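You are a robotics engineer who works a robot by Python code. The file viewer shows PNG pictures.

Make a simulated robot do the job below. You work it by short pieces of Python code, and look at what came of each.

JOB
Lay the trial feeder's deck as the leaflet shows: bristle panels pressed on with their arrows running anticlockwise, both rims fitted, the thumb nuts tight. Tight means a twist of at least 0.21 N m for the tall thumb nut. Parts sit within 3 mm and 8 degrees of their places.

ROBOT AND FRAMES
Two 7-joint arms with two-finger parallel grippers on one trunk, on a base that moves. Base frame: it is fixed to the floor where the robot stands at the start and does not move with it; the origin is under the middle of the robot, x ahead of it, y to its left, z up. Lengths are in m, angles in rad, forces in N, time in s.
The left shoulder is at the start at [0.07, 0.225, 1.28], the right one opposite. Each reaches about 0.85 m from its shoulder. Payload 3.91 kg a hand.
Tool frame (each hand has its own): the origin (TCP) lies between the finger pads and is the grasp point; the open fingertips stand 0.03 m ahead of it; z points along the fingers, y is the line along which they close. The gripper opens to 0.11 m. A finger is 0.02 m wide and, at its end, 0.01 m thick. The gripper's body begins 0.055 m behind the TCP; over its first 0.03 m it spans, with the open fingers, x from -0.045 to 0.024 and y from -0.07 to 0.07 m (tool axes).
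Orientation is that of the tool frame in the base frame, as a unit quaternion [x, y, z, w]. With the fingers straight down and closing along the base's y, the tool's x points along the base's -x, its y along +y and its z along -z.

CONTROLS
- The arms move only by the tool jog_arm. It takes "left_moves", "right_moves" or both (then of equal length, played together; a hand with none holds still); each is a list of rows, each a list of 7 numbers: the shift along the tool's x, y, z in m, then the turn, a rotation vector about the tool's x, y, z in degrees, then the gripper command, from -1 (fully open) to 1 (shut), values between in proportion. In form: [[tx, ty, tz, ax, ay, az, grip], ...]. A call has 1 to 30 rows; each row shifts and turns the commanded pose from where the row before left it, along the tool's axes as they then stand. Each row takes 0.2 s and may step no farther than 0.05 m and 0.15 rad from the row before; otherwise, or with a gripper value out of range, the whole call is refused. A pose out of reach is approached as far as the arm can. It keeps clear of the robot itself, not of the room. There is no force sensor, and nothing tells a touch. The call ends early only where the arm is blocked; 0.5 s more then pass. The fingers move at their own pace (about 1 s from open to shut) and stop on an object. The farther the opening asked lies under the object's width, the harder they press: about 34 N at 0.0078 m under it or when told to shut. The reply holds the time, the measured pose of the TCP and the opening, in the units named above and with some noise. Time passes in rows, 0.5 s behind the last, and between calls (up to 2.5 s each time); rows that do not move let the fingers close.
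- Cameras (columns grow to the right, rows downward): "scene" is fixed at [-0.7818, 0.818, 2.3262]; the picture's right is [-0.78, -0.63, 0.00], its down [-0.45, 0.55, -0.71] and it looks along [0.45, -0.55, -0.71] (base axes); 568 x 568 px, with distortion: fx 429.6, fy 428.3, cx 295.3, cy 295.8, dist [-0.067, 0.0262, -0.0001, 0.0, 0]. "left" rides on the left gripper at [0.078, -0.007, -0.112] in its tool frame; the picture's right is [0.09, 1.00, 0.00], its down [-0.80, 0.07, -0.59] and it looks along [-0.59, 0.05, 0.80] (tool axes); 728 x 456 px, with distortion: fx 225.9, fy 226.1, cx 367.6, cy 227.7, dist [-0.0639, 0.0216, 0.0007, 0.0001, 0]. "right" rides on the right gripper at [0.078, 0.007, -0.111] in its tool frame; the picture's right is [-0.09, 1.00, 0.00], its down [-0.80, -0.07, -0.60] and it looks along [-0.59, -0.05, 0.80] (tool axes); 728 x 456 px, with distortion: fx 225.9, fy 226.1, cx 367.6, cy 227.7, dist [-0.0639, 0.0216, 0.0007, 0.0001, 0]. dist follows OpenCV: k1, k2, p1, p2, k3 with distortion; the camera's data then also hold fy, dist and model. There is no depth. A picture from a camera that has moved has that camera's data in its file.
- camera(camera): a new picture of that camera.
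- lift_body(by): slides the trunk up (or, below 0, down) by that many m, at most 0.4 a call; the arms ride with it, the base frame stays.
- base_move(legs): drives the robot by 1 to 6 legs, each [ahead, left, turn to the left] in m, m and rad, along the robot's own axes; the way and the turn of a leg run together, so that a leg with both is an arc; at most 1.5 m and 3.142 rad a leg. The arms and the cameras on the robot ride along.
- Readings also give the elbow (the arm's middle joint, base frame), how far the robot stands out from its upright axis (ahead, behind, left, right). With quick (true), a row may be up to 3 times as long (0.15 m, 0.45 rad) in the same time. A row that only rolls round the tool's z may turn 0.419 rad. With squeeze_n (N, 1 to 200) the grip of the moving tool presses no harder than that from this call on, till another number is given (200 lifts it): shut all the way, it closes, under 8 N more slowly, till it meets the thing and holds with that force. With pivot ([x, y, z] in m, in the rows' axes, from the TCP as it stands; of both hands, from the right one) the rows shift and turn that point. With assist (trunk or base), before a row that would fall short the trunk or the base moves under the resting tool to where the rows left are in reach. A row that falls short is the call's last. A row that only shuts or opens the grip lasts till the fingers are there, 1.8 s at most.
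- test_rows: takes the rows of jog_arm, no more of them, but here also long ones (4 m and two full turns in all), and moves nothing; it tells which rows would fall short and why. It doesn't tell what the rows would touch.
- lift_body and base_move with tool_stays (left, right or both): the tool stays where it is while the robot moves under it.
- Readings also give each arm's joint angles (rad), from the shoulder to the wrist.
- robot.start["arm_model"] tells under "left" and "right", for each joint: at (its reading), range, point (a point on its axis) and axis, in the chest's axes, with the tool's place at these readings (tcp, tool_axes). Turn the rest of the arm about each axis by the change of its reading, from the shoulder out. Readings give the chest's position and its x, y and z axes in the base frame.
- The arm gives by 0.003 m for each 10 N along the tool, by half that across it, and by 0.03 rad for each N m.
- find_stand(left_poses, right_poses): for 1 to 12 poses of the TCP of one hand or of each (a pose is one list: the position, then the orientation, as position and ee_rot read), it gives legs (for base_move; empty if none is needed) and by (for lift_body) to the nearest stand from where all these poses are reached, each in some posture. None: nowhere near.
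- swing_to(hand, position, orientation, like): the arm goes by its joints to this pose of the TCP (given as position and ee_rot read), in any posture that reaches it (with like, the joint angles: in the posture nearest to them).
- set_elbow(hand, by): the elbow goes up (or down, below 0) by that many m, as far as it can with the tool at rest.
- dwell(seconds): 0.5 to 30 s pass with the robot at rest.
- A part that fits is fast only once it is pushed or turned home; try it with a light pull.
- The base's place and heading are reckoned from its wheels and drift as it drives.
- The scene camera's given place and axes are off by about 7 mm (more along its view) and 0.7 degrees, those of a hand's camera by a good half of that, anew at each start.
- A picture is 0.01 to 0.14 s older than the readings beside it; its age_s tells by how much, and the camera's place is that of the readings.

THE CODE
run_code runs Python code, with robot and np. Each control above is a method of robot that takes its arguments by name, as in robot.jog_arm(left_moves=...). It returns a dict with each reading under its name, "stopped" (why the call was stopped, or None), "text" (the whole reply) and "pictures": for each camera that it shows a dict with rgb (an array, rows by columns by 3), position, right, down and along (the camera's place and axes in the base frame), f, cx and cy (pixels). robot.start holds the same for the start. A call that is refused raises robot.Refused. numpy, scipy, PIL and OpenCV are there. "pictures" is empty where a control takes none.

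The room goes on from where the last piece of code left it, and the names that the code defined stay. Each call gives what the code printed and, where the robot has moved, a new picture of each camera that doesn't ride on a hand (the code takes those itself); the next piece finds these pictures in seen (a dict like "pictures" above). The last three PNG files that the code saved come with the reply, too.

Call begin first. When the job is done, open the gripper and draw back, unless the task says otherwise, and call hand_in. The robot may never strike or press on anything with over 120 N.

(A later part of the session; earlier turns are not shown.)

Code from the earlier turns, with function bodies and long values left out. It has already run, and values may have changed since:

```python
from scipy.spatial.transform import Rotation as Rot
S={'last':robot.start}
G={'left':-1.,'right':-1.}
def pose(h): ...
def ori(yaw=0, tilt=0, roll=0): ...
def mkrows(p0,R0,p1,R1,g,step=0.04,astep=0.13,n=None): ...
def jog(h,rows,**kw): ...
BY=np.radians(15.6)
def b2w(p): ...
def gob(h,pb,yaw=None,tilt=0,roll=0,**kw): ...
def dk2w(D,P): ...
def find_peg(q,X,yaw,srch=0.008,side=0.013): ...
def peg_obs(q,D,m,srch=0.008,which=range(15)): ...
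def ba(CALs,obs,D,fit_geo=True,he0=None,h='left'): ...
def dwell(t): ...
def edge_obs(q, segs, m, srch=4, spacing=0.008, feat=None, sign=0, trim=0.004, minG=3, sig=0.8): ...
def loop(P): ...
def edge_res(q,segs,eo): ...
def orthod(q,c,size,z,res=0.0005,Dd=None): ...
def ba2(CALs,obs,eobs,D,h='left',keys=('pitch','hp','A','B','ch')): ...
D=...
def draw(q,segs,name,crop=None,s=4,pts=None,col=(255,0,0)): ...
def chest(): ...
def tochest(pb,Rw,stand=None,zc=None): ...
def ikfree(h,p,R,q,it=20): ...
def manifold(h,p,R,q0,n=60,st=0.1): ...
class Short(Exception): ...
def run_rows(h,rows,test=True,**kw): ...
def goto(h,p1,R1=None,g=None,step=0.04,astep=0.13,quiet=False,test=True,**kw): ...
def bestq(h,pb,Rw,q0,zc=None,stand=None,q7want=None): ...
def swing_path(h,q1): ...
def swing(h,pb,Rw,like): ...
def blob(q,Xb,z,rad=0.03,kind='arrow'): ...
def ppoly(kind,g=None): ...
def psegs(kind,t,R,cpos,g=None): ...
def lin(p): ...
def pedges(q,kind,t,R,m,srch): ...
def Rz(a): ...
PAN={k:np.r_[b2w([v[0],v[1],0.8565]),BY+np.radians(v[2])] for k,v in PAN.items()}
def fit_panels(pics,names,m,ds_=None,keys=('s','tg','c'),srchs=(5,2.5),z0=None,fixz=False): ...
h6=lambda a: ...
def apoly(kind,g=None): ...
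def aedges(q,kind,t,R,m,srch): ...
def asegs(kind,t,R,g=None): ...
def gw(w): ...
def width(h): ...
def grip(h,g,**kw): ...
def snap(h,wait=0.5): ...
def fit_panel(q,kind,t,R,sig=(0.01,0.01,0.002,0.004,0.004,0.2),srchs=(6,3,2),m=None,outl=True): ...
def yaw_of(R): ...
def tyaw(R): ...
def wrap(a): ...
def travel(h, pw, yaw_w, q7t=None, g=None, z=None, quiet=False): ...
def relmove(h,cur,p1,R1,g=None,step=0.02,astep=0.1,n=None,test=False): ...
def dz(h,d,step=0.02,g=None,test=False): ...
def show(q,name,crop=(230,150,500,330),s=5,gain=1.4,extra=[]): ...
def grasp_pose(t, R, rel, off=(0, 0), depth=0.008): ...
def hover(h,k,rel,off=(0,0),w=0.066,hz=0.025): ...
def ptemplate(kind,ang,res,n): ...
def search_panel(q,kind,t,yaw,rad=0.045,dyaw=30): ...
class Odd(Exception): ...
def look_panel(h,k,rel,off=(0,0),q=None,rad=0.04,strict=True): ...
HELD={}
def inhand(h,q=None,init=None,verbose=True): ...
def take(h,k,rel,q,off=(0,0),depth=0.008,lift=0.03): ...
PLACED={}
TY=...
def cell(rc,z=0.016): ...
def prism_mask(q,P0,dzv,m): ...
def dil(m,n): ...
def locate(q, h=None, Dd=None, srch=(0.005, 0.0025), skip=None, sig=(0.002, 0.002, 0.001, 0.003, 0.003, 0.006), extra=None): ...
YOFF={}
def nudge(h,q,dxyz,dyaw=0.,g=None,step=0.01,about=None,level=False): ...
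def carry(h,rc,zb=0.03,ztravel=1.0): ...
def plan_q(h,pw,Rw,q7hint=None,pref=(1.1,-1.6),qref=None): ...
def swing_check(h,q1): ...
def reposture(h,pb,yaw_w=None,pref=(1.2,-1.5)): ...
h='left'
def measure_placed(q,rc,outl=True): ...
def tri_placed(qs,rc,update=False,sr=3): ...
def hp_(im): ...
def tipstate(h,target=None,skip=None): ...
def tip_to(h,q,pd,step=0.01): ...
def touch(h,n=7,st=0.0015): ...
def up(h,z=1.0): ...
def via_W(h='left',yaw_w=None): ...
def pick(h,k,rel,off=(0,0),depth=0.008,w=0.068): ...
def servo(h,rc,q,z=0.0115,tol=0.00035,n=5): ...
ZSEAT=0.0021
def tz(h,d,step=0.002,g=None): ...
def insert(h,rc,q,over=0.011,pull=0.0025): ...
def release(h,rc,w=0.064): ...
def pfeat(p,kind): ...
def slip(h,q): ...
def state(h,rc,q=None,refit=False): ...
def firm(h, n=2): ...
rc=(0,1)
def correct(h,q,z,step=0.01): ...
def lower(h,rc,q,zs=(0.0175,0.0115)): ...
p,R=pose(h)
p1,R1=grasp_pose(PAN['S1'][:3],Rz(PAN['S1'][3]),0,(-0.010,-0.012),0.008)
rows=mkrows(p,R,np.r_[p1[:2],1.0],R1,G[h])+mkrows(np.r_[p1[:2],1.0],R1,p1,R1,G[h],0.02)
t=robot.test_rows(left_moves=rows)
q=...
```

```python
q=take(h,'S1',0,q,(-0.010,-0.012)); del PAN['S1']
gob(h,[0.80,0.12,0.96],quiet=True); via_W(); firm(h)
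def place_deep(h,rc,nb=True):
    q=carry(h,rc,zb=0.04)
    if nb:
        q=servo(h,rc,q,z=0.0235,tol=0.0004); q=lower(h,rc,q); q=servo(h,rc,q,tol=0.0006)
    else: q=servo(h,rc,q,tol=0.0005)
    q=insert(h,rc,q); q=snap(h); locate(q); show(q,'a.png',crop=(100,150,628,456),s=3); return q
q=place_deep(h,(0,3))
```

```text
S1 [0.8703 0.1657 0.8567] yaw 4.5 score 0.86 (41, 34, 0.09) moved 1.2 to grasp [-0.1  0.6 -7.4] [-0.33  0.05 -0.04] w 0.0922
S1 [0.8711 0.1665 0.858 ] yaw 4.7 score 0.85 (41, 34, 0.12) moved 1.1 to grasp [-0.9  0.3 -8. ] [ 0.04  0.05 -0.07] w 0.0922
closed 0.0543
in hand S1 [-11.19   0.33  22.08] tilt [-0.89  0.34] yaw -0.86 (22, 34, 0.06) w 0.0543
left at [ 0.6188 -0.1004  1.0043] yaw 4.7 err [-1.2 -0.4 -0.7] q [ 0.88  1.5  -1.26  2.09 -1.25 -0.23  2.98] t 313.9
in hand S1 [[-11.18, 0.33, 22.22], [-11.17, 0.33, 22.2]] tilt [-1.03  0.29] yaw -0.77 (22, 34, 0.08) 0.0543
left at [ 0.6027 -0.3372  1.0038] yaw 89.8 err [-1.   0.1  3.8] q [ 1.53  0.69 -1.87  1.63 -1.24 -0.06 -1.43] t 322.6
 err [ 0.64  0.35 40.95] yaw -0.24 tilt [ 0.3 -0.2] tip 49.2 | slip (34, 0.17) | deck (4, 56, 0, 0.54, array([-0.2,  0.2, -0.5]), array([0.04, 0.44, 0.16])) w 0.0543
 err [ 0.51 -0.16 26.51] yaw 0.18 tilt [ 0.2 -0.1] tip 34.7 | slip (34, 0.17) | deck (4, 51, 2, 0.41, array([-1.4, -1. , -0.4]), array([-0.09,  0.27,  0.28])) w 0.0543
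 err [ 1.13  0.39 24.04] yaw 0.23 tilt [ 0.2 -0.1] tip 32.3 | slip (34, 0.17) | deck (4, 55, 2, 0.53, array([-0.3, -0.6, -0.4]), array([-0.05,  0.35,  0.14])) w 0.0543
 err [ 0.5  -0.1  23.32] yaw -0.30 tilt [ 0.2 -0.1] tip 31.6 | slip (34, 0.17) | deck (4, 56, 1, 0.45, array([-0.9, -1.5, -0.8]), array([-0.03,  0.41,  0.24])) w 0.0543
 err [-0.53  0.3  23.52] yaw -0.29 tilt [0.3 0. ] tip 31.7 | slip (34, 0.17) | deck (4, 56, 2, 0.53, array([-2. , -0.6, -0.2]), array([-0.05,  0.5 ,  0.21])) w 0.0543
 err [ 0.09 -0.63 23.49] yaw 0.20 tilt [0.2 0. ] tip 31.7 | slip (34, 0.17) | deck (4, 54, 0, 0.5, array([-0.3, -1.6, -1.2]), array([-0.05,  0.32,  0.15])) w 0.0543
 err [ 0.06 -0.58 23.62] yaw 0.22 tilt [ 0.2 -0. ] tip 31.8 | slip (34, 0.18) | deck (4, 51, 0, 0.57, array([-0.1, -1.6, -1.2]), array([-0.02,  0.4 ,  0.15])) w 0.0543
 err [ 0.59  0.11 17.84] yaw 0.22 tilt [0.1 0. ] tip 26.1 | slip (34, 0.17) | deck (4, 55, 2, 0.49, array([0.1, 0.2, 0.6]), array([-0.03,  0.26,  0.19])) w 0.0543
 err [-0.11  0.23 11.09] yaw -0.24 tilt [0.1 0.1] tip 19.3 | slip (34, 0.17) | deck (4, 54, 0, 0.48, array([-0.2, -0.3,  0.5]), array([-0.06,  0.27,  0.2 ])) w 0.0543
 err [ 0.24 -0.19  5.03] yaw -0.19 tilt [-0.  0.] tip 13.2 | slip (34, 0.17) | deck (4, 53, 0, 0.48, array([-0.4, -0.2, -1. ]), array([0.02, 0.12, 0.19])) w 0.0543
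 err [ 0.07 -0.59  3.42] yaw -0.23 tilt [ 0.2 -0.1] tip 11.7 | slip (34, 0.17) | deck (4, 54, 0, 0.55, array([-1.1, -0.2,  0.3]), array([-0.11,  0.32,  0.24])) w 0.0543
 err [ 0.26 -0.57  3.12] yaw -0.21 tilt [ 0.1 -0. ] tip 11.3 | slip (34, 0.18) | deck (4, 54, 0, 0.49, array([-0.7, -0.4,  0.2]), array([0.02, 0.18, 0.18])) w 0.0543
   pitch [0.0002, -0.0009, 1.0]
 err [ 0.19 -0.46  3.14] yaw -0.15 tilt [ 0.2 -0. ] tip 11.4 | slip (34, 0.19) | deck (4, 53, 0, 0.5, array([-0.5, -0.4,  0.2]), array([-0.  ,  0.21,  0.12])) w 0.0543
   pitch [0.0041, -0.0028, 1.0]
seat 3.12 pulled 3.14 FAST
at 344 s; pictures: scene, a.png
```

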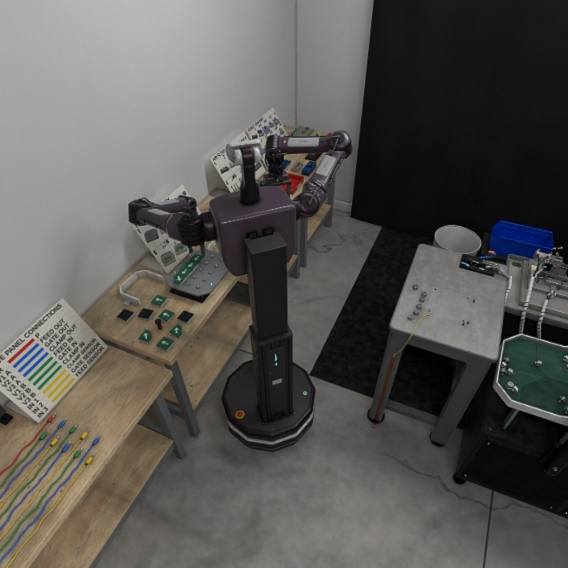

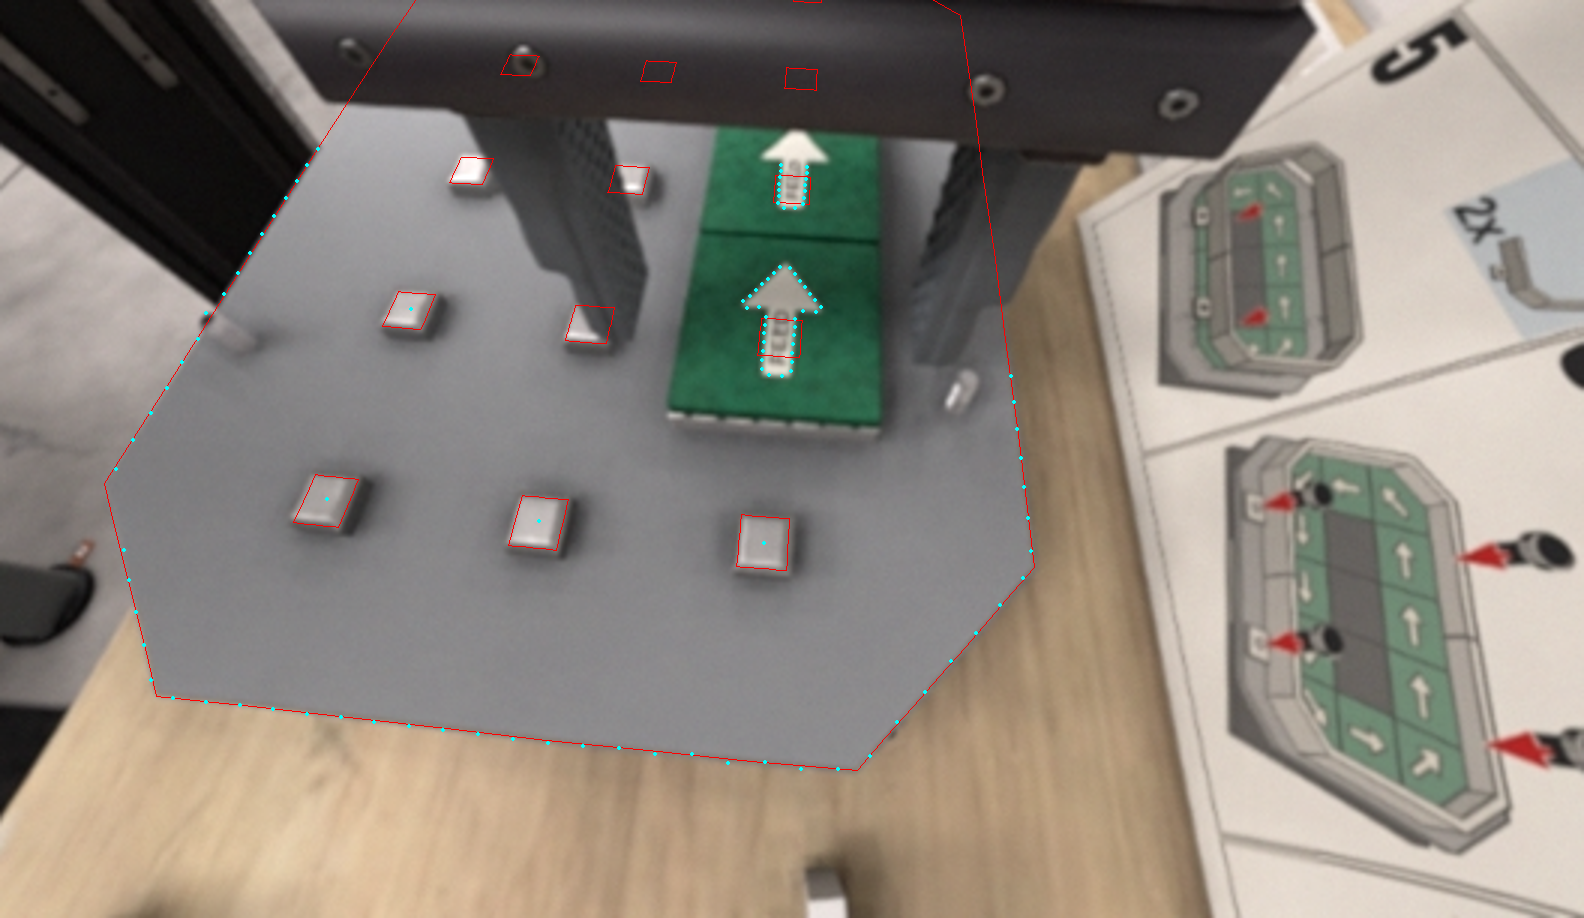

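```python
via_W(); q=pick(h,'C2',180,(0.013,0),w=0.066); show(q,'b.png'); via_W(); firm(h)
q=place_deep(h,(0,4))
```

```text
left at [ 0.619  -0.0984  1.0045] yaw 90.1 err [-1.   1.6 -0.5] q [ 1.51  1.5  -1.92  2.1  -1.2  -0.21 -1.81] t 347.7
left at [0.5697 0.1585 1.0052] yaw -176.1 err [ 0.7 -1.1  0.7] q [ 1.48  2.39 -1.96  2.11 -1.14 -0.17 -1.06] t 351.4
C2 [0.5541 0.1591 0.8545] yaw 3.5 score 0.89 (43, 34, 0.06) moved 1.9 to grasp [-1.2 -0.4 24.9] [0.25 0.11 0.32] w 0.0663
C2 [0.5555 0.1593 0.8565] yaw 3.5 score 0.78 (32, 34, 0.08) moved 1.4 to grasp [ 0.4  0.2 -6.9] [ 0.34  0.1  -0.29] w 0.0663
C2 [0.5562 0.1588 0.8551] yaw 3.5 score 0.76 (31, 34, 0.08) moved 0.8 to grasp [-0.6 -0.4 -7.8] [-0.37 -0.11 -0.29] w 0.0663
closed 0.0539
in hand C2 [-13.4    0.18  21.33] tilt [ 0.11 -0.04] yaw -180.20 (20, 34, 0.11) w 0.0539
left at [ 0.6199 -0.1011  1.0058] yaw -176.6 err [-0.1 -1.1  0.8] q [ 1.52  1.49 -1.92  2.09 -1.21 -0.21 -0.17] t 361.7
in hand C2 [[-13.28, 0.17, 21.14], [-13.19, 0.16, 21.0]] tilt [-0.19 -0.02] yaw -180.21 (20, 34, 0.11) 0.0539
left at [ 0.6037 -0.3686  0.9984] yaw -89.1 err [-0.2  0.3 -1.6] q [ 1.47  0.6  -1.8   1.51 -1.28 -0.07  1.71] t 365.8
 err [ 0.79  0.9  41.71] yaw -0.35 tilt [0.5 0.2] tip 48.8 | slip (34, 0.15) | deck (4, 39, 63, 0.25, array([-1.4,  0.1,  0.2]), array([-0.07,  0.05, -0.09])) w 0.0539
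 err [-0.94 -0.82 26.5 ] yaw 0.11 tilt [0.5 0.2] tip 33.6 | slip (34, 0.16) | deck (3, 39, 59, 0.28, array([-0.2, -0.8,  0. ]), array([-0.08,  0.1 ,  0.01])) w 0.0539
 err [-0.27  0.17 23.49] yaw 0.08 tilt [0.4 0.3] tip 30.6 | slip (34, 0.16) | deck (3, 38, 59, 0.27, array([-0.9, -0.7,  0.5]), array([-0.24,  0.08,  0.02])) w 0.0539
 err [ 0.06  0.21 17.7 ] yaw 0.09 tilt [0.4 0.2] tip 24.8 | slip (34, 0.16) | deck (3, 38, 59, 0.32, array([-0.7, -0.1, -1.2]), array([-0.08,  0.04, -0.01])) w 0.0539
 err [ 0.09  0.08 11.6 ] yaw 0.10 tilt [0.4 0.2] tip 18.7 | slip (34, 0.16) | deck (3, 40, 57, 0.33, array([-0.7, -0.6,  0.6]), array([-0.14,  0.08,  0.01])) w 0.0539
 err [0.01 0.06 5.38] yaw 0.08 tilt [0.4 0.1] tip 12.5 | slip (34, 0.16) | deck (3, 39, 56, 0.37, array([ 0.1, -0.6,  0.6]), array([-0.1 ,  0.05, -0.03])) w 0.0539
 err [-0.18 -0.34  1.48] yaw 0.06 tilt [-0.  0.] tip 8.6 | slip (34, 0.12) | deck (3, 35, 53, 0.43, array([-0.9, -0.5,  0.4]), array([ 0.02,  0.07, -0.01])) w 0.0539
 err [-0.1  -0.35  1.4 ] yaw 0.07 tilt [ 0.2 -0. ] tip 8.5 | slip (34, 0.15) | deck (3, 35, 53, 0.4, array([-1.1, -1.1,  0.3]), array([-0.06,  0.08,  0.02])) w 0.0539
   pitch [0.0011, -0.0013, 1.0]
 err [-0.39  0.01  4.89] yaw 0.09 tilt [0.5 0.1] tip 12.0 | slip (34, 0.15) | deck (3, 37, 55, 0.36, array([ 0.8, -1.1,  0.4]), array([-0.16,  0.01,  0.01])) w 0.0539
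   pitch [0.0034, -0.0025, 1.0]
seat 1.40 pulled 4.89 LOOSE
Traceback (most recent call last):
  File "code55", line 3, in <module>
    q=place_deep(h,(0,4))
  File "code54", line 9, in place_deep
    q=insert(h,rc,q); q=snap(h); locate(q); show(q,'a.png',crop=(100,150,628,456),s=3); return q
  File "code49", line 14, in insert
    if not ok: S['q']=q; raise Odd('loose')
                         ^^^^^^^^^^^^^^^^^^
Odd: loose
at 379 s; pictures: scene, b.png
```

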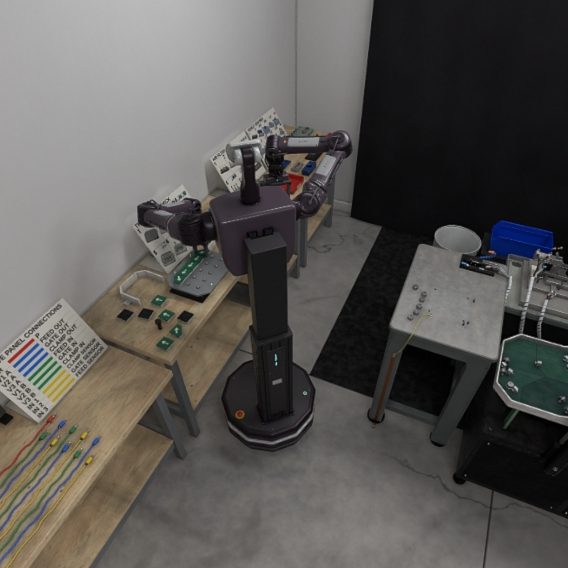

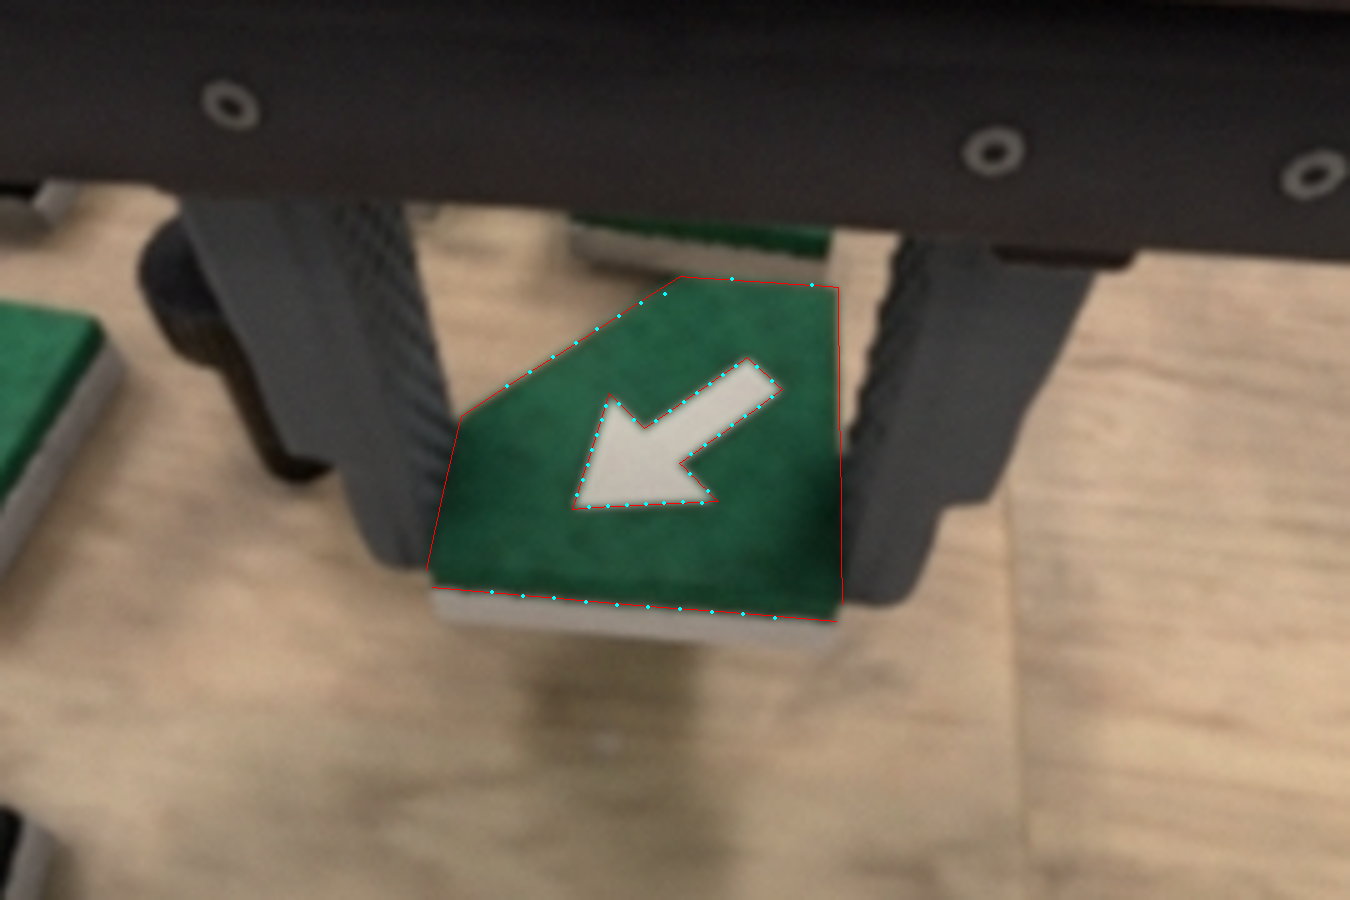

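```python
rc=(0,4); q=state(h,rc); zc=0.0024
def pz(): return np.round(S['last']['chest axes'][2],4)[:2],S['last']['left_position'][2]
for d in (0.001,0.001,0.002,0.004,0.005,-0.008,-0.003,-0.001,-0.001,-0.0007):
    tz(h,d,step=0.003); zc-=d; print('cmd %.1f'%(zc*1e3),end=''); q=state(h,rc); print('      ',pz())
```

```text
err [-0.42  0.03  2.88] yaw 0.05 tilt [0.5 0.1] tip 10.0 | slip (34, 0.15) | deck (3, 36, 53, 0.4, array([ 0.8,  0.1, -0.1]), array([-0.03,  0.04,  0.01])) w 0.0539
cmd 1.4 err [-0.38 -0.    1.43] yaw 0.05 tilt [0.4 0.1] tip 8.5 | slip (34, 0.15) | deck (3, 35, 53, 0.39, array([ 0.3, -0.7,  0.6]), array([-0.05,  0.04, -0.  ])) w 0.0539
       (array([ 0.0034, -0.0024]), 0.9341)
cmd 0.4 err [-0.36 -0.1   1.35] yaw 0.03 tilt [0.3 0.1] tip 8.4 | slip (34, 0.15) | deck (3, 35, 53, 0.42, array([ 0.2, -0.8,  0.5]), array([-0.06,  0.04,  0.  ])) w 0.0539
       (array([ 0.0033, -0.0022]), 0.934)
cmd -1.6 err [-0.34 -0.13  1.28] yaw 0.04 tilt [ 0.2 -0. ] tip 8.3 | slip (34, 0.15) | deck (3, 35, 53, 0.39, array([ 0.2, -0.6,  0.4]), array([-0.1 ,  0.08,  0.02])) w 0.0539
       (array([ 0.0025, -0.0022]), 0.9339)
cmd -5.6 err [-0.32 -0.19  1.26] yaw 0.08 tilt [ 0.3 -0. ] tip 8.3 | slip (34, 0.15) | deck (3, 35, 53, 0.4, array([ 0.2, -0.7,  0.5]), array([-0.09,  0.08,  0.02])) w 0.0539
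       (array([ 0.0015, -0.0014]), 0.9339)
cmd -10.6 err [-0.3  -0.38  1.24] yaw 0.07 tilt [ 0.3 -0.1] tip 8.3 | slip (34, 0.15) | deck (3, 35, 53, 0.4, array([ 0.2, -0.6,  0.4]), array([-0.08,  0.09,  0.01])) w 0.0539
       (array([-0.0002, -0.0005]), 0.9339)
cmd -2.6 err [-0.29 -0.49  1.27] yaw 0.05 tilt [0.2 0. ] tip 8.3 | slip (34, 0.15) | deck (3, 35, 53, 0.41, array([ 0.2, -0.6,  0.5]), array([-0.1 ,  0.08,  0.02])) w 0.0539
       (array([ 0.0024, -0.0019]), 0.9339)
cmd 0.4 err [-0.31 -0.47  1.3 ] yaw 0.11 tilt [0.3 0. ] tip 8.4 | slip (34, 0.15) | deck (3, 35, 53, 0.39, array([ 1.4, -0.1, -1.4]), array([-0.07,  0.05, -0.05])) w 0.0539
       (array([ 0.0033, -0.0024]), 0.934)
cmd 1.4 err [-0.43 -0.15  1.38] yaw 0.11 tilt [0.4 0. ] tip 8.5 | slip (34, 0.15) | deck (3, 35, 53, 0.38, array([ 1.4, -0.2, -1.4]), array([-0.09,  0.06, -0.05])) w 0.0539
       (array([ 0.0035, -0.0025]), 0.934)
cmd 2.4 err [-0.28 -0.07  1.5 ] yaw 0.06 tilt [0.4 0.2] tip 8.6 | slip (34, 0.15) | deck (3, 35, 53, 0.41, array([-0. ,  1. , -0.4]), array([-0.06,  0.13,  0.02])) w 0.0539
       (array([ 0.0036, -0.0024]), 0.9342)
cmd 3.1 err [-0.46 -0.    2.73] yaw 0.11 tilt [0.6 0.1] tip 9.8 | slip (34, 0.16) | deck (3, 34, 53, 0.39, array([-0.3,  1. , -0. ]), array([-0.04,  0.08,  0.03])) w 0.0539
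       (array([ 0.0041, -0.0024]), 0.9353)
at 390 s; pictures: scene
```

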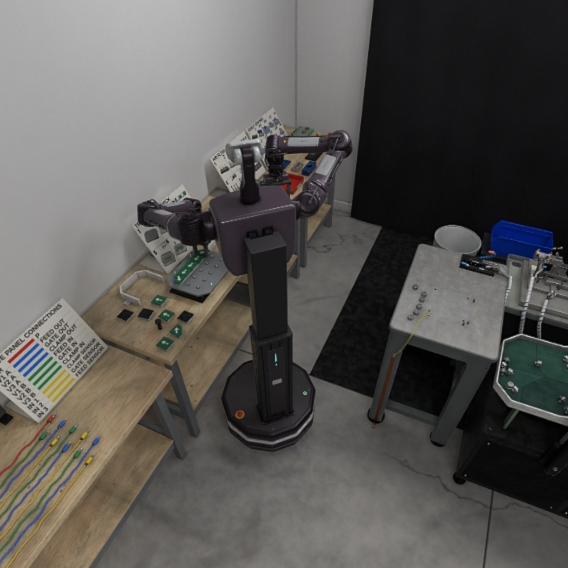

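```python
tz(h,0.003); q=state(h,rc); hold=HELD[h]; release(h,rc)
def press(h,rc,over=0.012,verbose=True):
    if G[h]<1: grip(h,1)
    q=tipstate(h,skip=rc); c=cell(rc,0)
    tip_to(h,q,[c[0],c[1],0.027]); q=tipstate(h,skip=rc)
    z=q['tipd'][2]; tz(h,z-0.0201+0.001); q=tipstate(h,skip=rc)
    tz(h,over-0.001,step=0.003); q=tipstate(h,skip=rc); zs=q['tipd'][2]
    tz(h,-over-0.002,step=0.004); dz(h,0.012,step=0.01); return zs
print(press(h,rc))
def regrip(h,rc,k,tl,w=0.066):
    # regrip a seated panel with tool offset tl (as it was held) and pull lightly
    grip(h,gw(w)); R0=ori(np.degrees(tyaw(pose(h)[1])))
    for hz in (0.012,0.0,0.0):
        q=snap(h); T,R=locate(q); tp,Rt=q['tool']
        want=R.apply(cell(rc,0.018+hz))+T-Rt.apply(tl); d=want-tp
        if hz==0 and np.linalg.norm(d)<0.0008: break
        relmove(h,(tp,Rt),want,Rt,step=0.008)
    w=grip(h,1); q=snap(h); T,R=locate(q); tp,Rt=q['tool']; v=PLACED.pop(rc)[1]
    HELD[h]=(k,Rt.inv().apply(R.apply(cell(rc,0.018))+T-tp),Rt.inv()*R*Rz(v[3])); return state(h,rc)
def pulltest(h,rc,steps=(0.0015,0.001,0.0007)):
    z0=S['q']['e'][2]; tot=0; print('      ',pz())
    for d in steps:
        tz(h,-d); tot+=d; print('pull %.1f'%(tot*1e3),end=''); q=state(h,rc); print('      ',pz())
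        if q['e'][2]-z0>0.0006: tz(h,tot); print('LOOSE'); return False
    tz(h,tot); print('FAST'); return True
q=regrip(h,rc,'C2',hold[1]); ok=pulltest(h,rc)
```

```text
err [-0.46 -0.03  1.4 ] yaw 0.13 tilt [0.5 0. ] tip 8.5 | slip (34, 0.15) | deck (3, 35, 53, 0.41, array([-0.7, -1. , -0.4]), array([-0.1 ,  0.11,  0.04])) w 0.0539
 tip [ 55.14 -98.07  36.48] read z 0.9623 (4, 49, 61, 0.26, array([ 0.6, -0.2,  0.3]), array([-0.08,  0.04,  0.05])) pitch 0.0036
 tip [  55.69 -113.55   27.06] read z 0.9524 (4, 44, 44, 0.27, array([-0.3, -0. , -0.3]), array([-0.11,  0.12, -0.12])) pitch 0.0036
 tip [  56.69 -113.48   20.21] read z 0.9467 (4, 46, 43, 0.29, array([-0.4, -0.1,  0.1]), array([-0.13,  0.12,  0.02])) pitch 0.0035
 tip [  56.95 -113.8    19.68] read z 0.9462 (4, 47, 42, 0.28, array([-1.2, -1.3, -0.6]), array([-0.12,  0.07, -0.05])) pitch 0.001
0.01967864447511929
 err [0.04 0.01 2.07] yaw -0.01 tilt [0.4 0.1] tip 9.1 | slip (34, 0.2) | deck (3, 36, 52, 0.39, array([ 0.1, -0.5, -0.2]), array([-0.15,  0.08, -0.08])) w 0.0541
       (array([ 0.0039, -0.0028]), 0.9354)
pull 1.5 err [ 0.04 -0.01  2.07] yaw -0.02 tilt [0.4 0.1] tip 9.1 | slip (34, 0.2) | deck (3, 36, 53, 0.4, array([ 0.1, -0.4, -0.2]), array([-0.14,  0.08, -0.07])) w 0.0541
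       (array([ 0.0042, -0.0029]), 0.9354)
pull 2.5 err [ 0.03 -0.    2.06] yaw -0.00 tilt [0.4 0.1] tip 9.1 | slip (34, 0.2) | deck (3, 36, 53, 0.4, array([ 0.1, -0.5, -0.1]), array([-0.15,  0.07, -0.07])) w 0.0541
       (array([ 0.0046, -0.0029]), 0.9354)
pull 3.2 err [ 0.03 -0.01  2.06] yaw -0.01 tilt [0.4 0.2] tip 9.1 | slip (34, 0.2) | deck (3, 36, 53, 0.4, array([ 0.1, -0.5, -0.1]), array([-0.15,  0.07, -0.07])) w 0.0541
       (array([ 0.005, -0.003]), 0.9354)
FAST
at 413 s; pictures: scene
```

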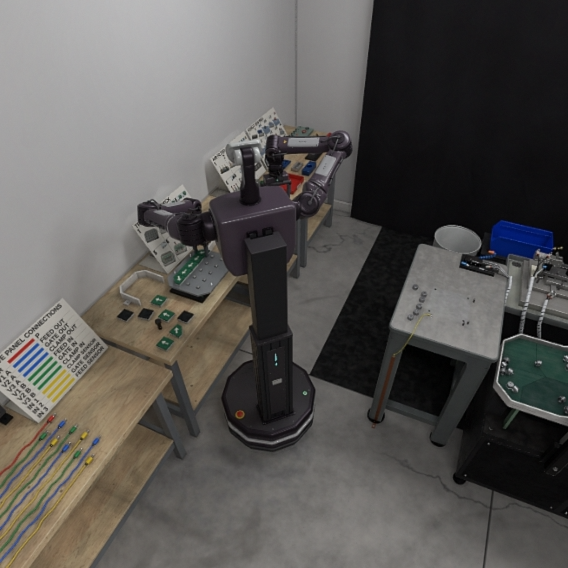

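```python
import io,contextlib
@contextlib.contextmanager
def quiet():
    b=io.StringIO()
    try:
        with contextlib.redirect_stdout(b): yield b
    except Exception:
        print(b.getvalue()[-2500:]); raise
def press(h,rc,over=0.013):
    if G[h]<1: grip(h,1)
    with quiet():
        q=tipstate(h,skip=rc); c=cell(rc,0)
        if q['tipd'][2]<0.028: raise Odd('too low')
        if np.linalg.norm(q['tipd'][:2]-c[:2])>0.02: tip_to(h,q,[c[0],c[1],0.036],step=0.02); q=tipstate(h,skip=rc)
        tip_to(h,q,[c[0],c[1],0.029]); q=tipstate(h,skip=rc); p0=pz()[0]
        z=q['tipd'][2]; tz(h,z-0.0201+0.0012); q1=tipstate(h,skip=rc); r1=pose(h)[0][2]
        tz(h,over-0.0012,step=0.003); q=tipstate(h,skip=rc); zs=q['tipd'][2]; r2=pose(h)[0][2]; p1=pz()[0]
        tz(h,-over-0.002,step=0.004); dz(h,0.012,step=0.01)
    print('press',rc,'touch',np.round(q1['tipd']*1e3,2),'pressed',np.round(q['tipd']*1e3,2),'read',r1,r2,'flex',np.round(p1-p0,4)); return zs
def check(h,rc,k,tl,w=0.064):
    with quiet() as b:
        regrip(h,rc,k,np.array(tl),w); p0=pz()[0]; z0=S['q']['e'][2]
        tz(h,-0.003,step=0.0015); q=state(h,rc); p1=pz()[0]; dzz=q['e'][2]-z0; tz(h,0.003,step=0.0015)
    print('pull',rc,k,'moved %.2f mm'%(dzz*1e3),'flex',np.round(p1-p0,4),'FAST' if dzz<0.0004 else 'LOOSE')
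    release(h,rc); return dzz<0.0004
release(h,rc)
for rc,k,tl in [((0,3),'S1',[0,0,0.0225]),((0,2),'S3',None),((0,1),'S2',[0,0,0.0225]),((0,0),'C1',[0.013,0,0.0225])]:
    dz(h,0.01); press(h,rc)
    if tl is not None: check(h,rc,k,tl)
q=snap(h); locate(q); show(q,'a.png',crop=(100,150,628,456),s=3)
```

```text
press (0, 3) touch [ 56.32 -56.18  19.87] pressed [ 56.28 -56.32  19.73] read 0.947 0.9468 flex [-0.0035  0.0014]
pull (0, 3) S1 moved 3.52 mm flex [-0.0001  0.0002] LOOSE
press (0, 2) touch [55.64 -0.51 19.81] pressed [55.66 -0.53 19.75] read 0.9465 0.9464 flex [-0.0031  0.0006]
press (0, 1) touch [55.67 55.46 19.99] pressed [55.66 55.46 19.88] read 0.9453 0.9452 flex [-0.0037  0.0008]
pull (0, 1) S2 moved 3.15 mm flex [-0.0001 -0.0002] LOOSE
press (0, 0) touch [ 55.28 111.43  21.73] pressed [ 55.29 111.34  21.44] read 0.9456 0.9455 flex [-0.0043  0.0006]
pull (0, 0) C1 moved 0.02 mm flex [ 0.0009 -0.0001] FAST
at 491 s; pictures: scene, a.png
```

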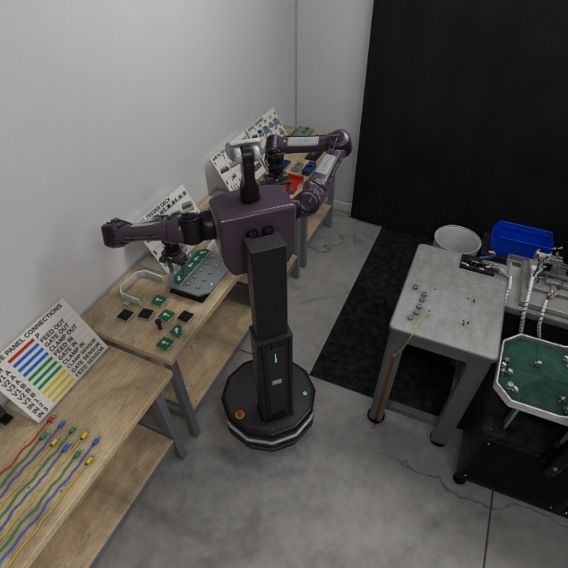

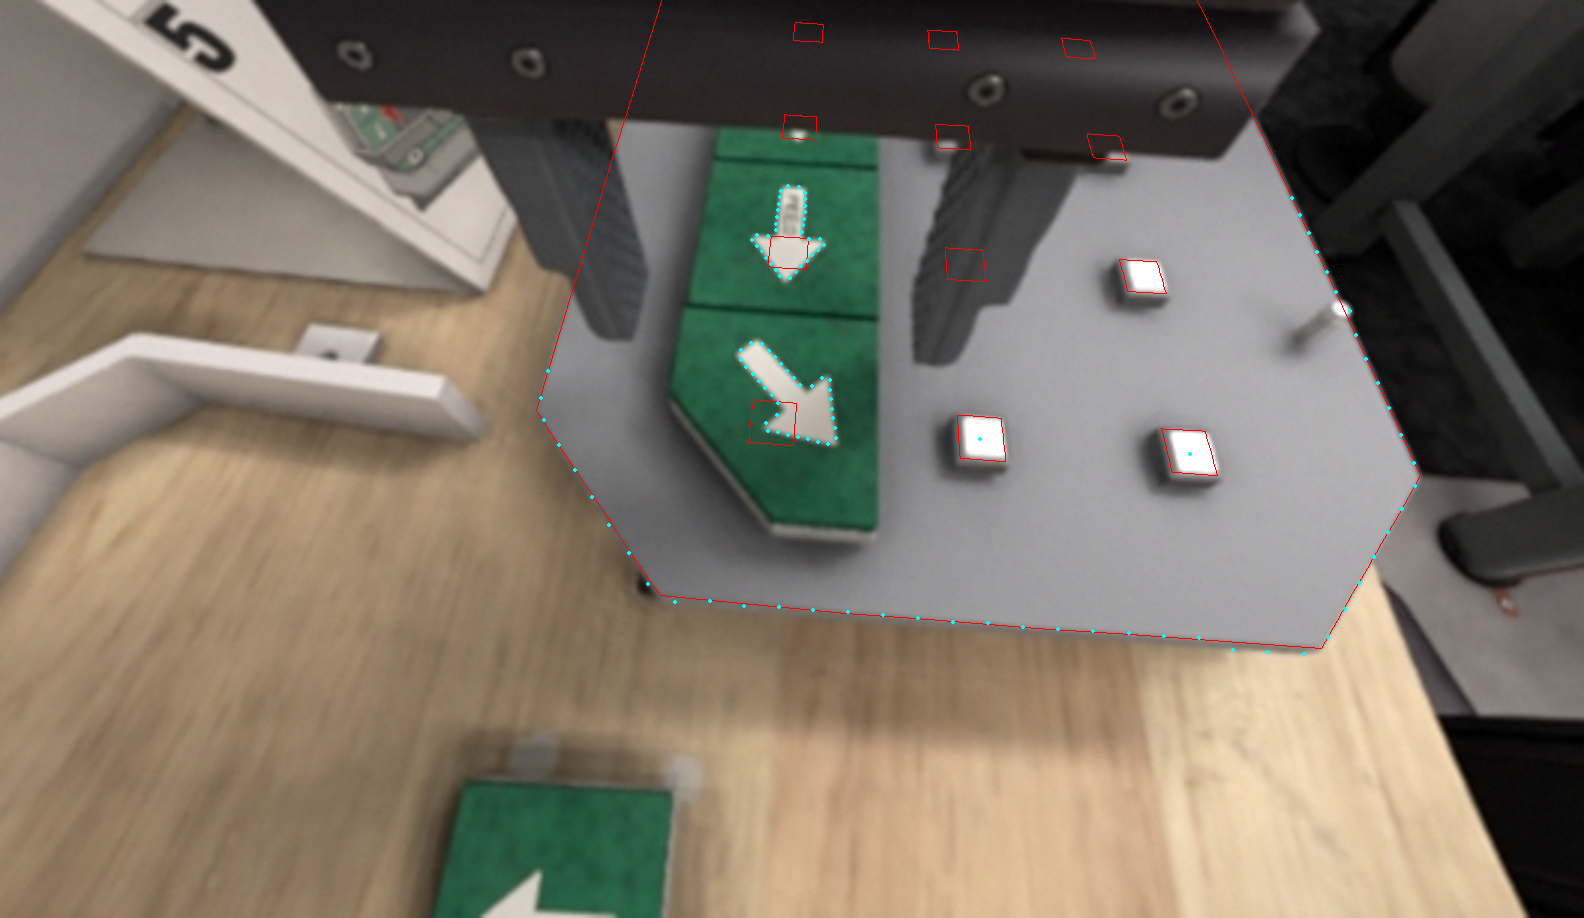

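```python
def curve(h,rc,steps):
    if G[h]<1: grip(h,1)
    with quiet():
        q=tipstate(h,skip=rc); c=cell(rc,0)
        tip_to(h,q,[c[0],c[1],0.036],step=0.02); q=tipstate(h,skip=rc); tip_to(h,q,[c[0],c[1],0.026]); q=tipstate(h,skip=rc)
    zc=q['tipd'][2]; tot=0
    for d in steps:
        tz(h,d,step=0.003); tot+=d
        with quiet(): q=tipstate(h,skip=rc)
        print('cmd %.1f'%((zc-tot)*1e3),np.round(q['tipd']*1e3,2),pz())
    tz(h,-tot-0.008,step=0.004)
dz(h,0.01); curve(h,(0,1),[0.003,0.001,0.001,0.001,0.001,0.001,0.001,0.001,0.001,0.002,0.002,0.002,0.002,-0.004,-0.004,-0.002,-0.001,-0.001])
```

```text
cmd 22.8 [55.45 56.04 22.23] (array([ 0.0033, -0.0015]), 0.9481)
cmd 21.8 [55.03 55.99 21.5 ] (array([ 0.0033, -0.0015]), 0.948)
cmd 20.8 [55.89 56.28 20.1 ] (array([ 0.0034, -0.0015]), 0.9462)
cmd 19.8 [55.88 56.28 20.08] (array([ 0.0034, -0.0015]), 0.9462)
cmd 18.8 [55.86 56.28 20.08] (array([ 0.0031, -0.0014]), 0.9462)
cmd 17.8 [55.83 56.28 20.05] (array([ 0.0028, -0.0013]), 0.9462)
cmd 16.8 [55.88 56.24 20.02] (array([ 0.0022, -0.001 ]), 0.9462)
cmd 15.8 [55.89 56.2  20.03] (array([ 0.0019, -0.0009]), 0.9462)
cmd 14.8 [55.88 56.19 20.  ] (array([ 0.0019, -0.001 ]), 0.9462)
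cmd 12.8 [55.9  56.14 19.98] (array([ 0.0011, -0.0007]), 0.9462)
cmd 10.8 [55.91 56.11 20.03] (array([ 0.0005, -0.001 ]), 0.9461)
cmd 8.8 [55.92 56.1  19.99] (array([ 0.    , -0.0009]), 0.9461)
cmd 6.8 [55.91 56.08 19.99] (array([-0.0004, -0.0005]), 0.9461)
cmd 10.8 [55.89 56.01 20.01] (array([ 0.0011, -0.0009]), 0.9461)
cmd 14.8 [55.89 55.99 20.  ] (array([ 0.0019, -0.0011]), 0.9462)
cmd 16.8 [55.88 55.96 20.11] (array([ 0.0025, -0.0013]), 0.9462)
cmd 17.8 [55.89 55.99 20.06] (array([ 0.0028, -0.0013]), 0.9462)
cmd 18.8 [55.91 55.99 20.05] (array([ 0.0028, -0.0013]), 0.9462)
at 514 s; pictures: scene
```

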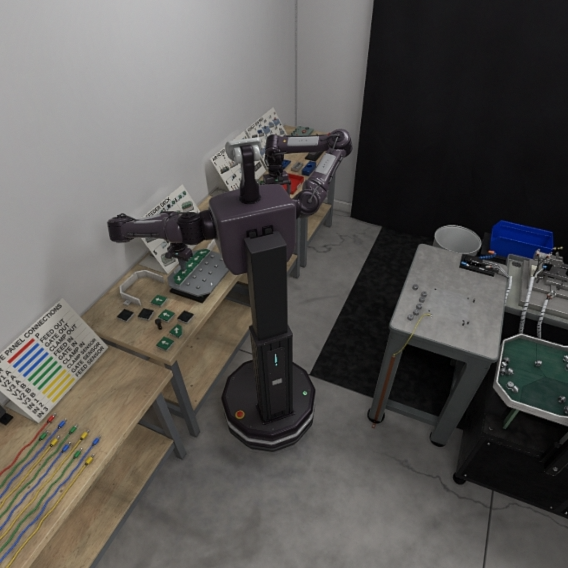

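```python
def square_up(h,q,yaw_d):
    T,R=q['deck']; return R*ori(yaw_d)
def regrip(h,rc,k,tl,w=0.064,sq=12):
    grip(h,gw(w)); yd=90*np.round(np.degrees(wrap(tyaw(pose(h)[1])-D[3]))/90)
    for it,hz in enumerate((0.012,0.0,0.0,0.0)):
        q=snap(h); T,R=locate(q); tp,Rt=q['tool']; R1=R*ori(yd)
        want=R.apply(cell(rc,0.018+hz))+T-R1.apply(tl); d=want-tp; rv=(R1*Rt.inv()).as_rotvec()
        if it>1 and np.linalg.norm(d)<0.0008 and np.linalg.norm(rv)<0.005: break
        gn=1 if it<2 else 0.6
        relmove(h,(tp,Rt),tp+gn*d,Rot.from_rotvec(gn*rv)*Rt,step=0.008)
    w=grip(h,1,squeeze_n=sq); q=snap(h); T,R=locate(q); tp,Rt=q['tool']; v=PLACED.pop(rc)[1]
    HELD[h]=(k,Rt.inv().apply(R.apply(cell(rc,0.018))+T-tp),Rt.inv()*R*Rz(v[3])); return state(h,rc)
def ramp(h,rc,n=8,st=0.0005):
    z0=S['q']['e'][2]; tot=0; print('      ',pz())
    for i in range(n):
        tz(h,-st); tot+=st
        with quiet(): q=state(h,rc)
        print('pull %.1f'%(tot*1e3),np.round(q['e']*1e3,2),q['slip'],pz())
        if q['e'][2]-z0>0.0005: break
    return tot
rc=(0,1); q=regrip(h,rc,'S2',np.array([0,0,0.0225])); tot=ramp(h,rc,10)
```

```text
err [ 0.07 -0.08  1.8 ] yaw 0.01 tilt [-0.  -0.4] tip 10.3 | slip (34, 0.39) | deck (3, 49, 38, 0.28, array([-0.1,  0.2,  0.2]), array([-0.1 , -0.  , -0.13])) w 0.0545
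       (array([ 0.0032, -0.0018]), 0.9372)
pull 0.5 [ 0.08 -0.08  1.79] (34, 0.39) (array([ 0.0032, -0.0018]), 0.9372)
pull 1.0 [ 0.08 -0.08  1.81] (34, 0.4) (array([ 0.0034, -0.0019]), 0.9372)
pull 1.5 [ 0.05 -0.08  1.79] (34, 0.4) (array([ 0.0035, -0.0019]), 0.9372)
pull 2.0 [ 0.05 -0.08  1.77] (34, 0.4) (array([ 0.0035, -0.0019]), 0.9372)
pull 2.5 [ 0.03 -0.05  1.84] (34, 0.4) (array([ 0.0041, -0.0016]), 0.9372)
pull 3.0 [ 0.03 -0.08  1.84] (34, 0.4) (array([ 0.0044, -0.0018]), 0.9372)
pull 3.5 [0.37 0.24 4.72] (34, 0.4) (array([ 0.0034, -0.0016]), 0.9393)
at 528 s; pictures: scene
```

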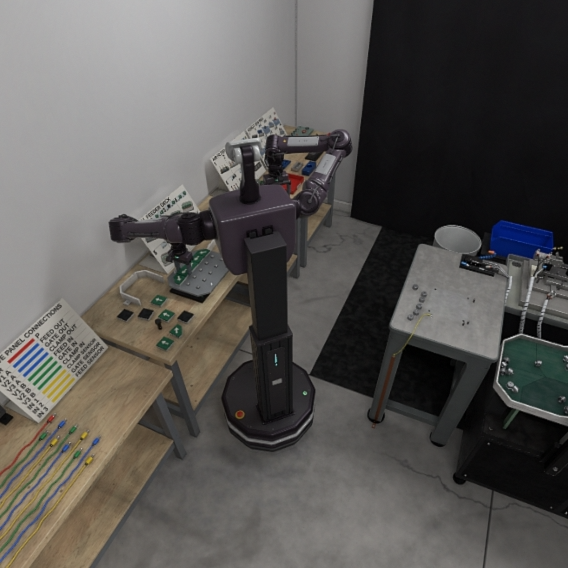

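```python
def trial(over):
    with quiet():
        q=state(h,rc); zc=S['zc']; tz(h,zc-0.0018+over,step=0.002); q=state(h,rc); z0=q['e'][2]; p0=pz()
        tz(h,-over-0.002,step=0.002); q=state(h,rc); S['zc']=0.0038
    print('over %.1f'%(over*1e3),'z %.2f'%(z0*1e3),p0,'after 2 mm pull %.2f'%(q['e'][2]*1e3),pz()); return q['e'][2]-z0<0.0004
S['zc']=0.0018+0.0032
for over in (0.0,0.001,0.002,0.004,0.007,0.011):
    if trial(over): break
tz(h,0.002); release(h,rc)
```

```text
over 0.0 z 1.67 (array([ 0.0033, -0.0017]), 0.9369) after 2 mm pull 3.76 (array([ 0.0034, -0.0016]), 0.939)
over 1.0 z 1.66 (array([ 0.0033, -0.0014]), 0.9373) after 2 mm pull 2.75 (array([ 0.0034, -0.0017]), 0.9383)
over 2.0 z 1.54 (array([ 0.0026, -0.0016]), 0.9365) after 2 mm pull 3.73 (array([ 0.0034, -0.0015]), 0.9377)
over 4.0 z 1.57 (array([ 0.0024, -0.0011]), 0.9376) after 2 mm pull 3.65 (array([ 0.0034, -0.0015]), 0.939)
over 7.0 z -0.30 (array([ 0.002 , -0.0014]), 0.9357) after 2 mm pull 2.79 (array([ 0.0035, -0.0018]), 0.9381)
over 11.0 z -5.18 (array([ 0.0022, -0.0015]), 0.929) after 2 mm pull 3.62 (array([ 0.0034, -0.0016]), 0.9392)
at 551 s; pictures: scene
```

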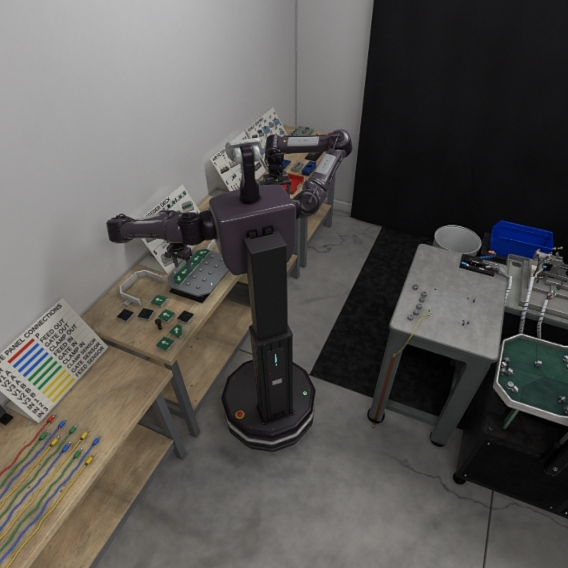

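```python
def check(h,rc,k,tl,w=0.064,pull=0.0018):
    with quiet() as b:
        regrip(h,rc,k,np.array(tl),w); p0=pz()[0]; z0=S['q']['e'][2]
        tz(h,-pull,step=0.001); q=state(h,rc); p1=pz()[0]; dzz=q['e'][2]-z0; tz(h,pull,step=0.001)
    print('pull',rc,k,'moved %.2f mm'%(dzz*1e3),'flex',np.round(p1-p0,4),'FAST' if dzz<0.0003 else 'LOOSE')
    release(h,rc); return dzz<0.0003
for rc,k in [((0,1),'S2'),((0,3),'S1')]:
    dz(h,0.012); press(h,rc,0.016); check(h,rc,k,[0,0,0.0225])
dz(h,0.012); press(h,(0,4),0.016)
jog(h,[[0,0,0,0,0,0,1]],squeeze_n=200)
```

```text
press (0, 1) touch [56.17 55.85 20.04] pressed [56.13 55.8  19.99] read 0.9463 0.9462 flex [-0.0042  0.0009]
pull (0, 1) S2 moved -0.02 mm flex [ 0.     -0.0003] FAST
press (0, 3) touch [ 55.06 -56.19  19.8 ] pressed [ 55.06 -56.21  19.64] read 0.9464 0.9462 flex [-0.0045  0.0015]
pull (0, 3) S1 moved 0.02 mm flex [ 0.0006 -0.0003] FAST
press (0, 4) touch [  55.79 -111.39   19.83] pressed [  55.79 -111.39   19.73] read 0.9466 0.9464 flex [-0.0041  0.0019]
at 616 s; pictures: scene
```

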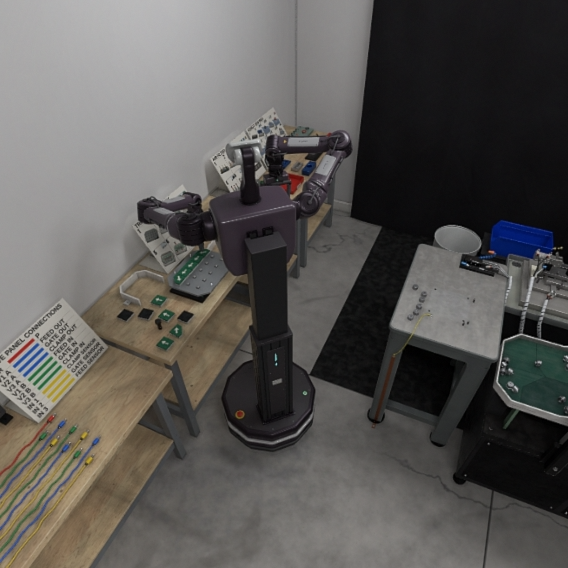

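```python
def insert2(h,rc,q):
    zc=q['e'][2]; tz(h,zc-0.005); q=state(h,rc)
    if q['e'][2]>0.0068: raise Odd('not entering')
    tz(h,0.005-ZSEAT+0.0008); q=state(h,rc)
    if q['e'][2]>0.004: raise Odd('not going down')
    release(h,rc); return q
via_W(); q=pick(h,'K1',-90); show(q,'b.png'); via_W(); q=firm(h); YOFF['K1']=270
rc=(1,2); q=carry(h,rc,zb=0.04); q=servo(h,rc,q,z=0.0235,tol=0.0004); show(q,'a.png',crop=(100,150,628,456),s=3)
```

```text
left at [ 0.619  -0.1001  1.0061] yaw -89.1 err [-1.  -0.1  1.1] q [ 1.41  1.5  -1.81  2.09 -1.22 -0.2   1.35] t 619.8
left at [0.729  0.1006 1.0047] yaw -89.8 err [-2.1  1.3 -1.4] q [ 1.36  1.84 -1.77  1.68 -1.17  0.01  0.62] t 621.6
K1 [0.7322 0.099  0.8575] yaw -0.1 score 0.92 (48, 0, 0.09) moved 1.1 to grasp [-1.4  0.3 24.1] [ 0.06 -0.05  0.4 ] w 0.0675
K1 [0.731  0.0984 0.8558] yaw 0.1 score 0.83 (33, 0, 0.06) moved 1.4 to grasp [ 1.2 -1.3 -6.4] [ 0.05 -0.03 -0.37] w 0.0675
K1 [0.7299 0.0978 0.8562] yaw 0.1 score 0.81 (33, 0, 0.06) moved 1.2 to grasp [ 0.8 -0.2 -7. ] [-0.53  0.15  0.13] w 0.0675
closed 0.0538
in hand K1 [ 0.36  0.27 22.59] tilt [-0.36 -0.14] yaw -89.72 (26, 0, 0.09) w 0.0538
left at [ 0.6206 -0.1017  1.0064] yaw -89.8 err [ 0.6 -1.7  1.4] q [ 1.26  1.5  -1.66  2.09 -1.23 -0.21  1.34] t 633.5
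in hand K1 [[0.44, 0.16, 22.47], [0.42, 0.15, 22.51]] tilt [-0.2  -0.12] yaw -89.69 (23, 0, 0.08) 0.0538
left at [ 0.5457 -0.2709  0.9977] yaw -178.7 err [-0.4 -0.  -2.3] q [ 1.47  0.86 -1.85  1.97 -1.27 -0.2   0.32] t 637.3
 err [ 0.36  0.58 41.5 ] yaw -0.38 tilt [-0.2  0.1] tip 50.0 | slip (26, 0.14) | deck (2, 43, 170, 0.18, array([-0.4, -0.2, -0.5]), array([-0.05, -0.16,  0.04])) w 0.0538
 err [-0.18  0.16 26.9 ] yaw -0.37 tilt [-0.2  0.1] tip 35.4 | slip (26, 0.11) | deck (2, 39, 170, 0.19, array([-0.4, -0.5,  0.9]), array([-0.06, -0.07,  0.15])) w 0.0538
 err [-0.3  -0.13 24.16] yaw 0.12 tilt [-0.2  0.1] tip 32.7 | slip (26, 0.11) | deck (2, 39, 170, 0.21, array([-0.1, -0.2, -0.2]), array([-0.03, -0.1 ,  0.05])) w 0.0538
at 642 s; pictures: scene, b.png, a.png
```

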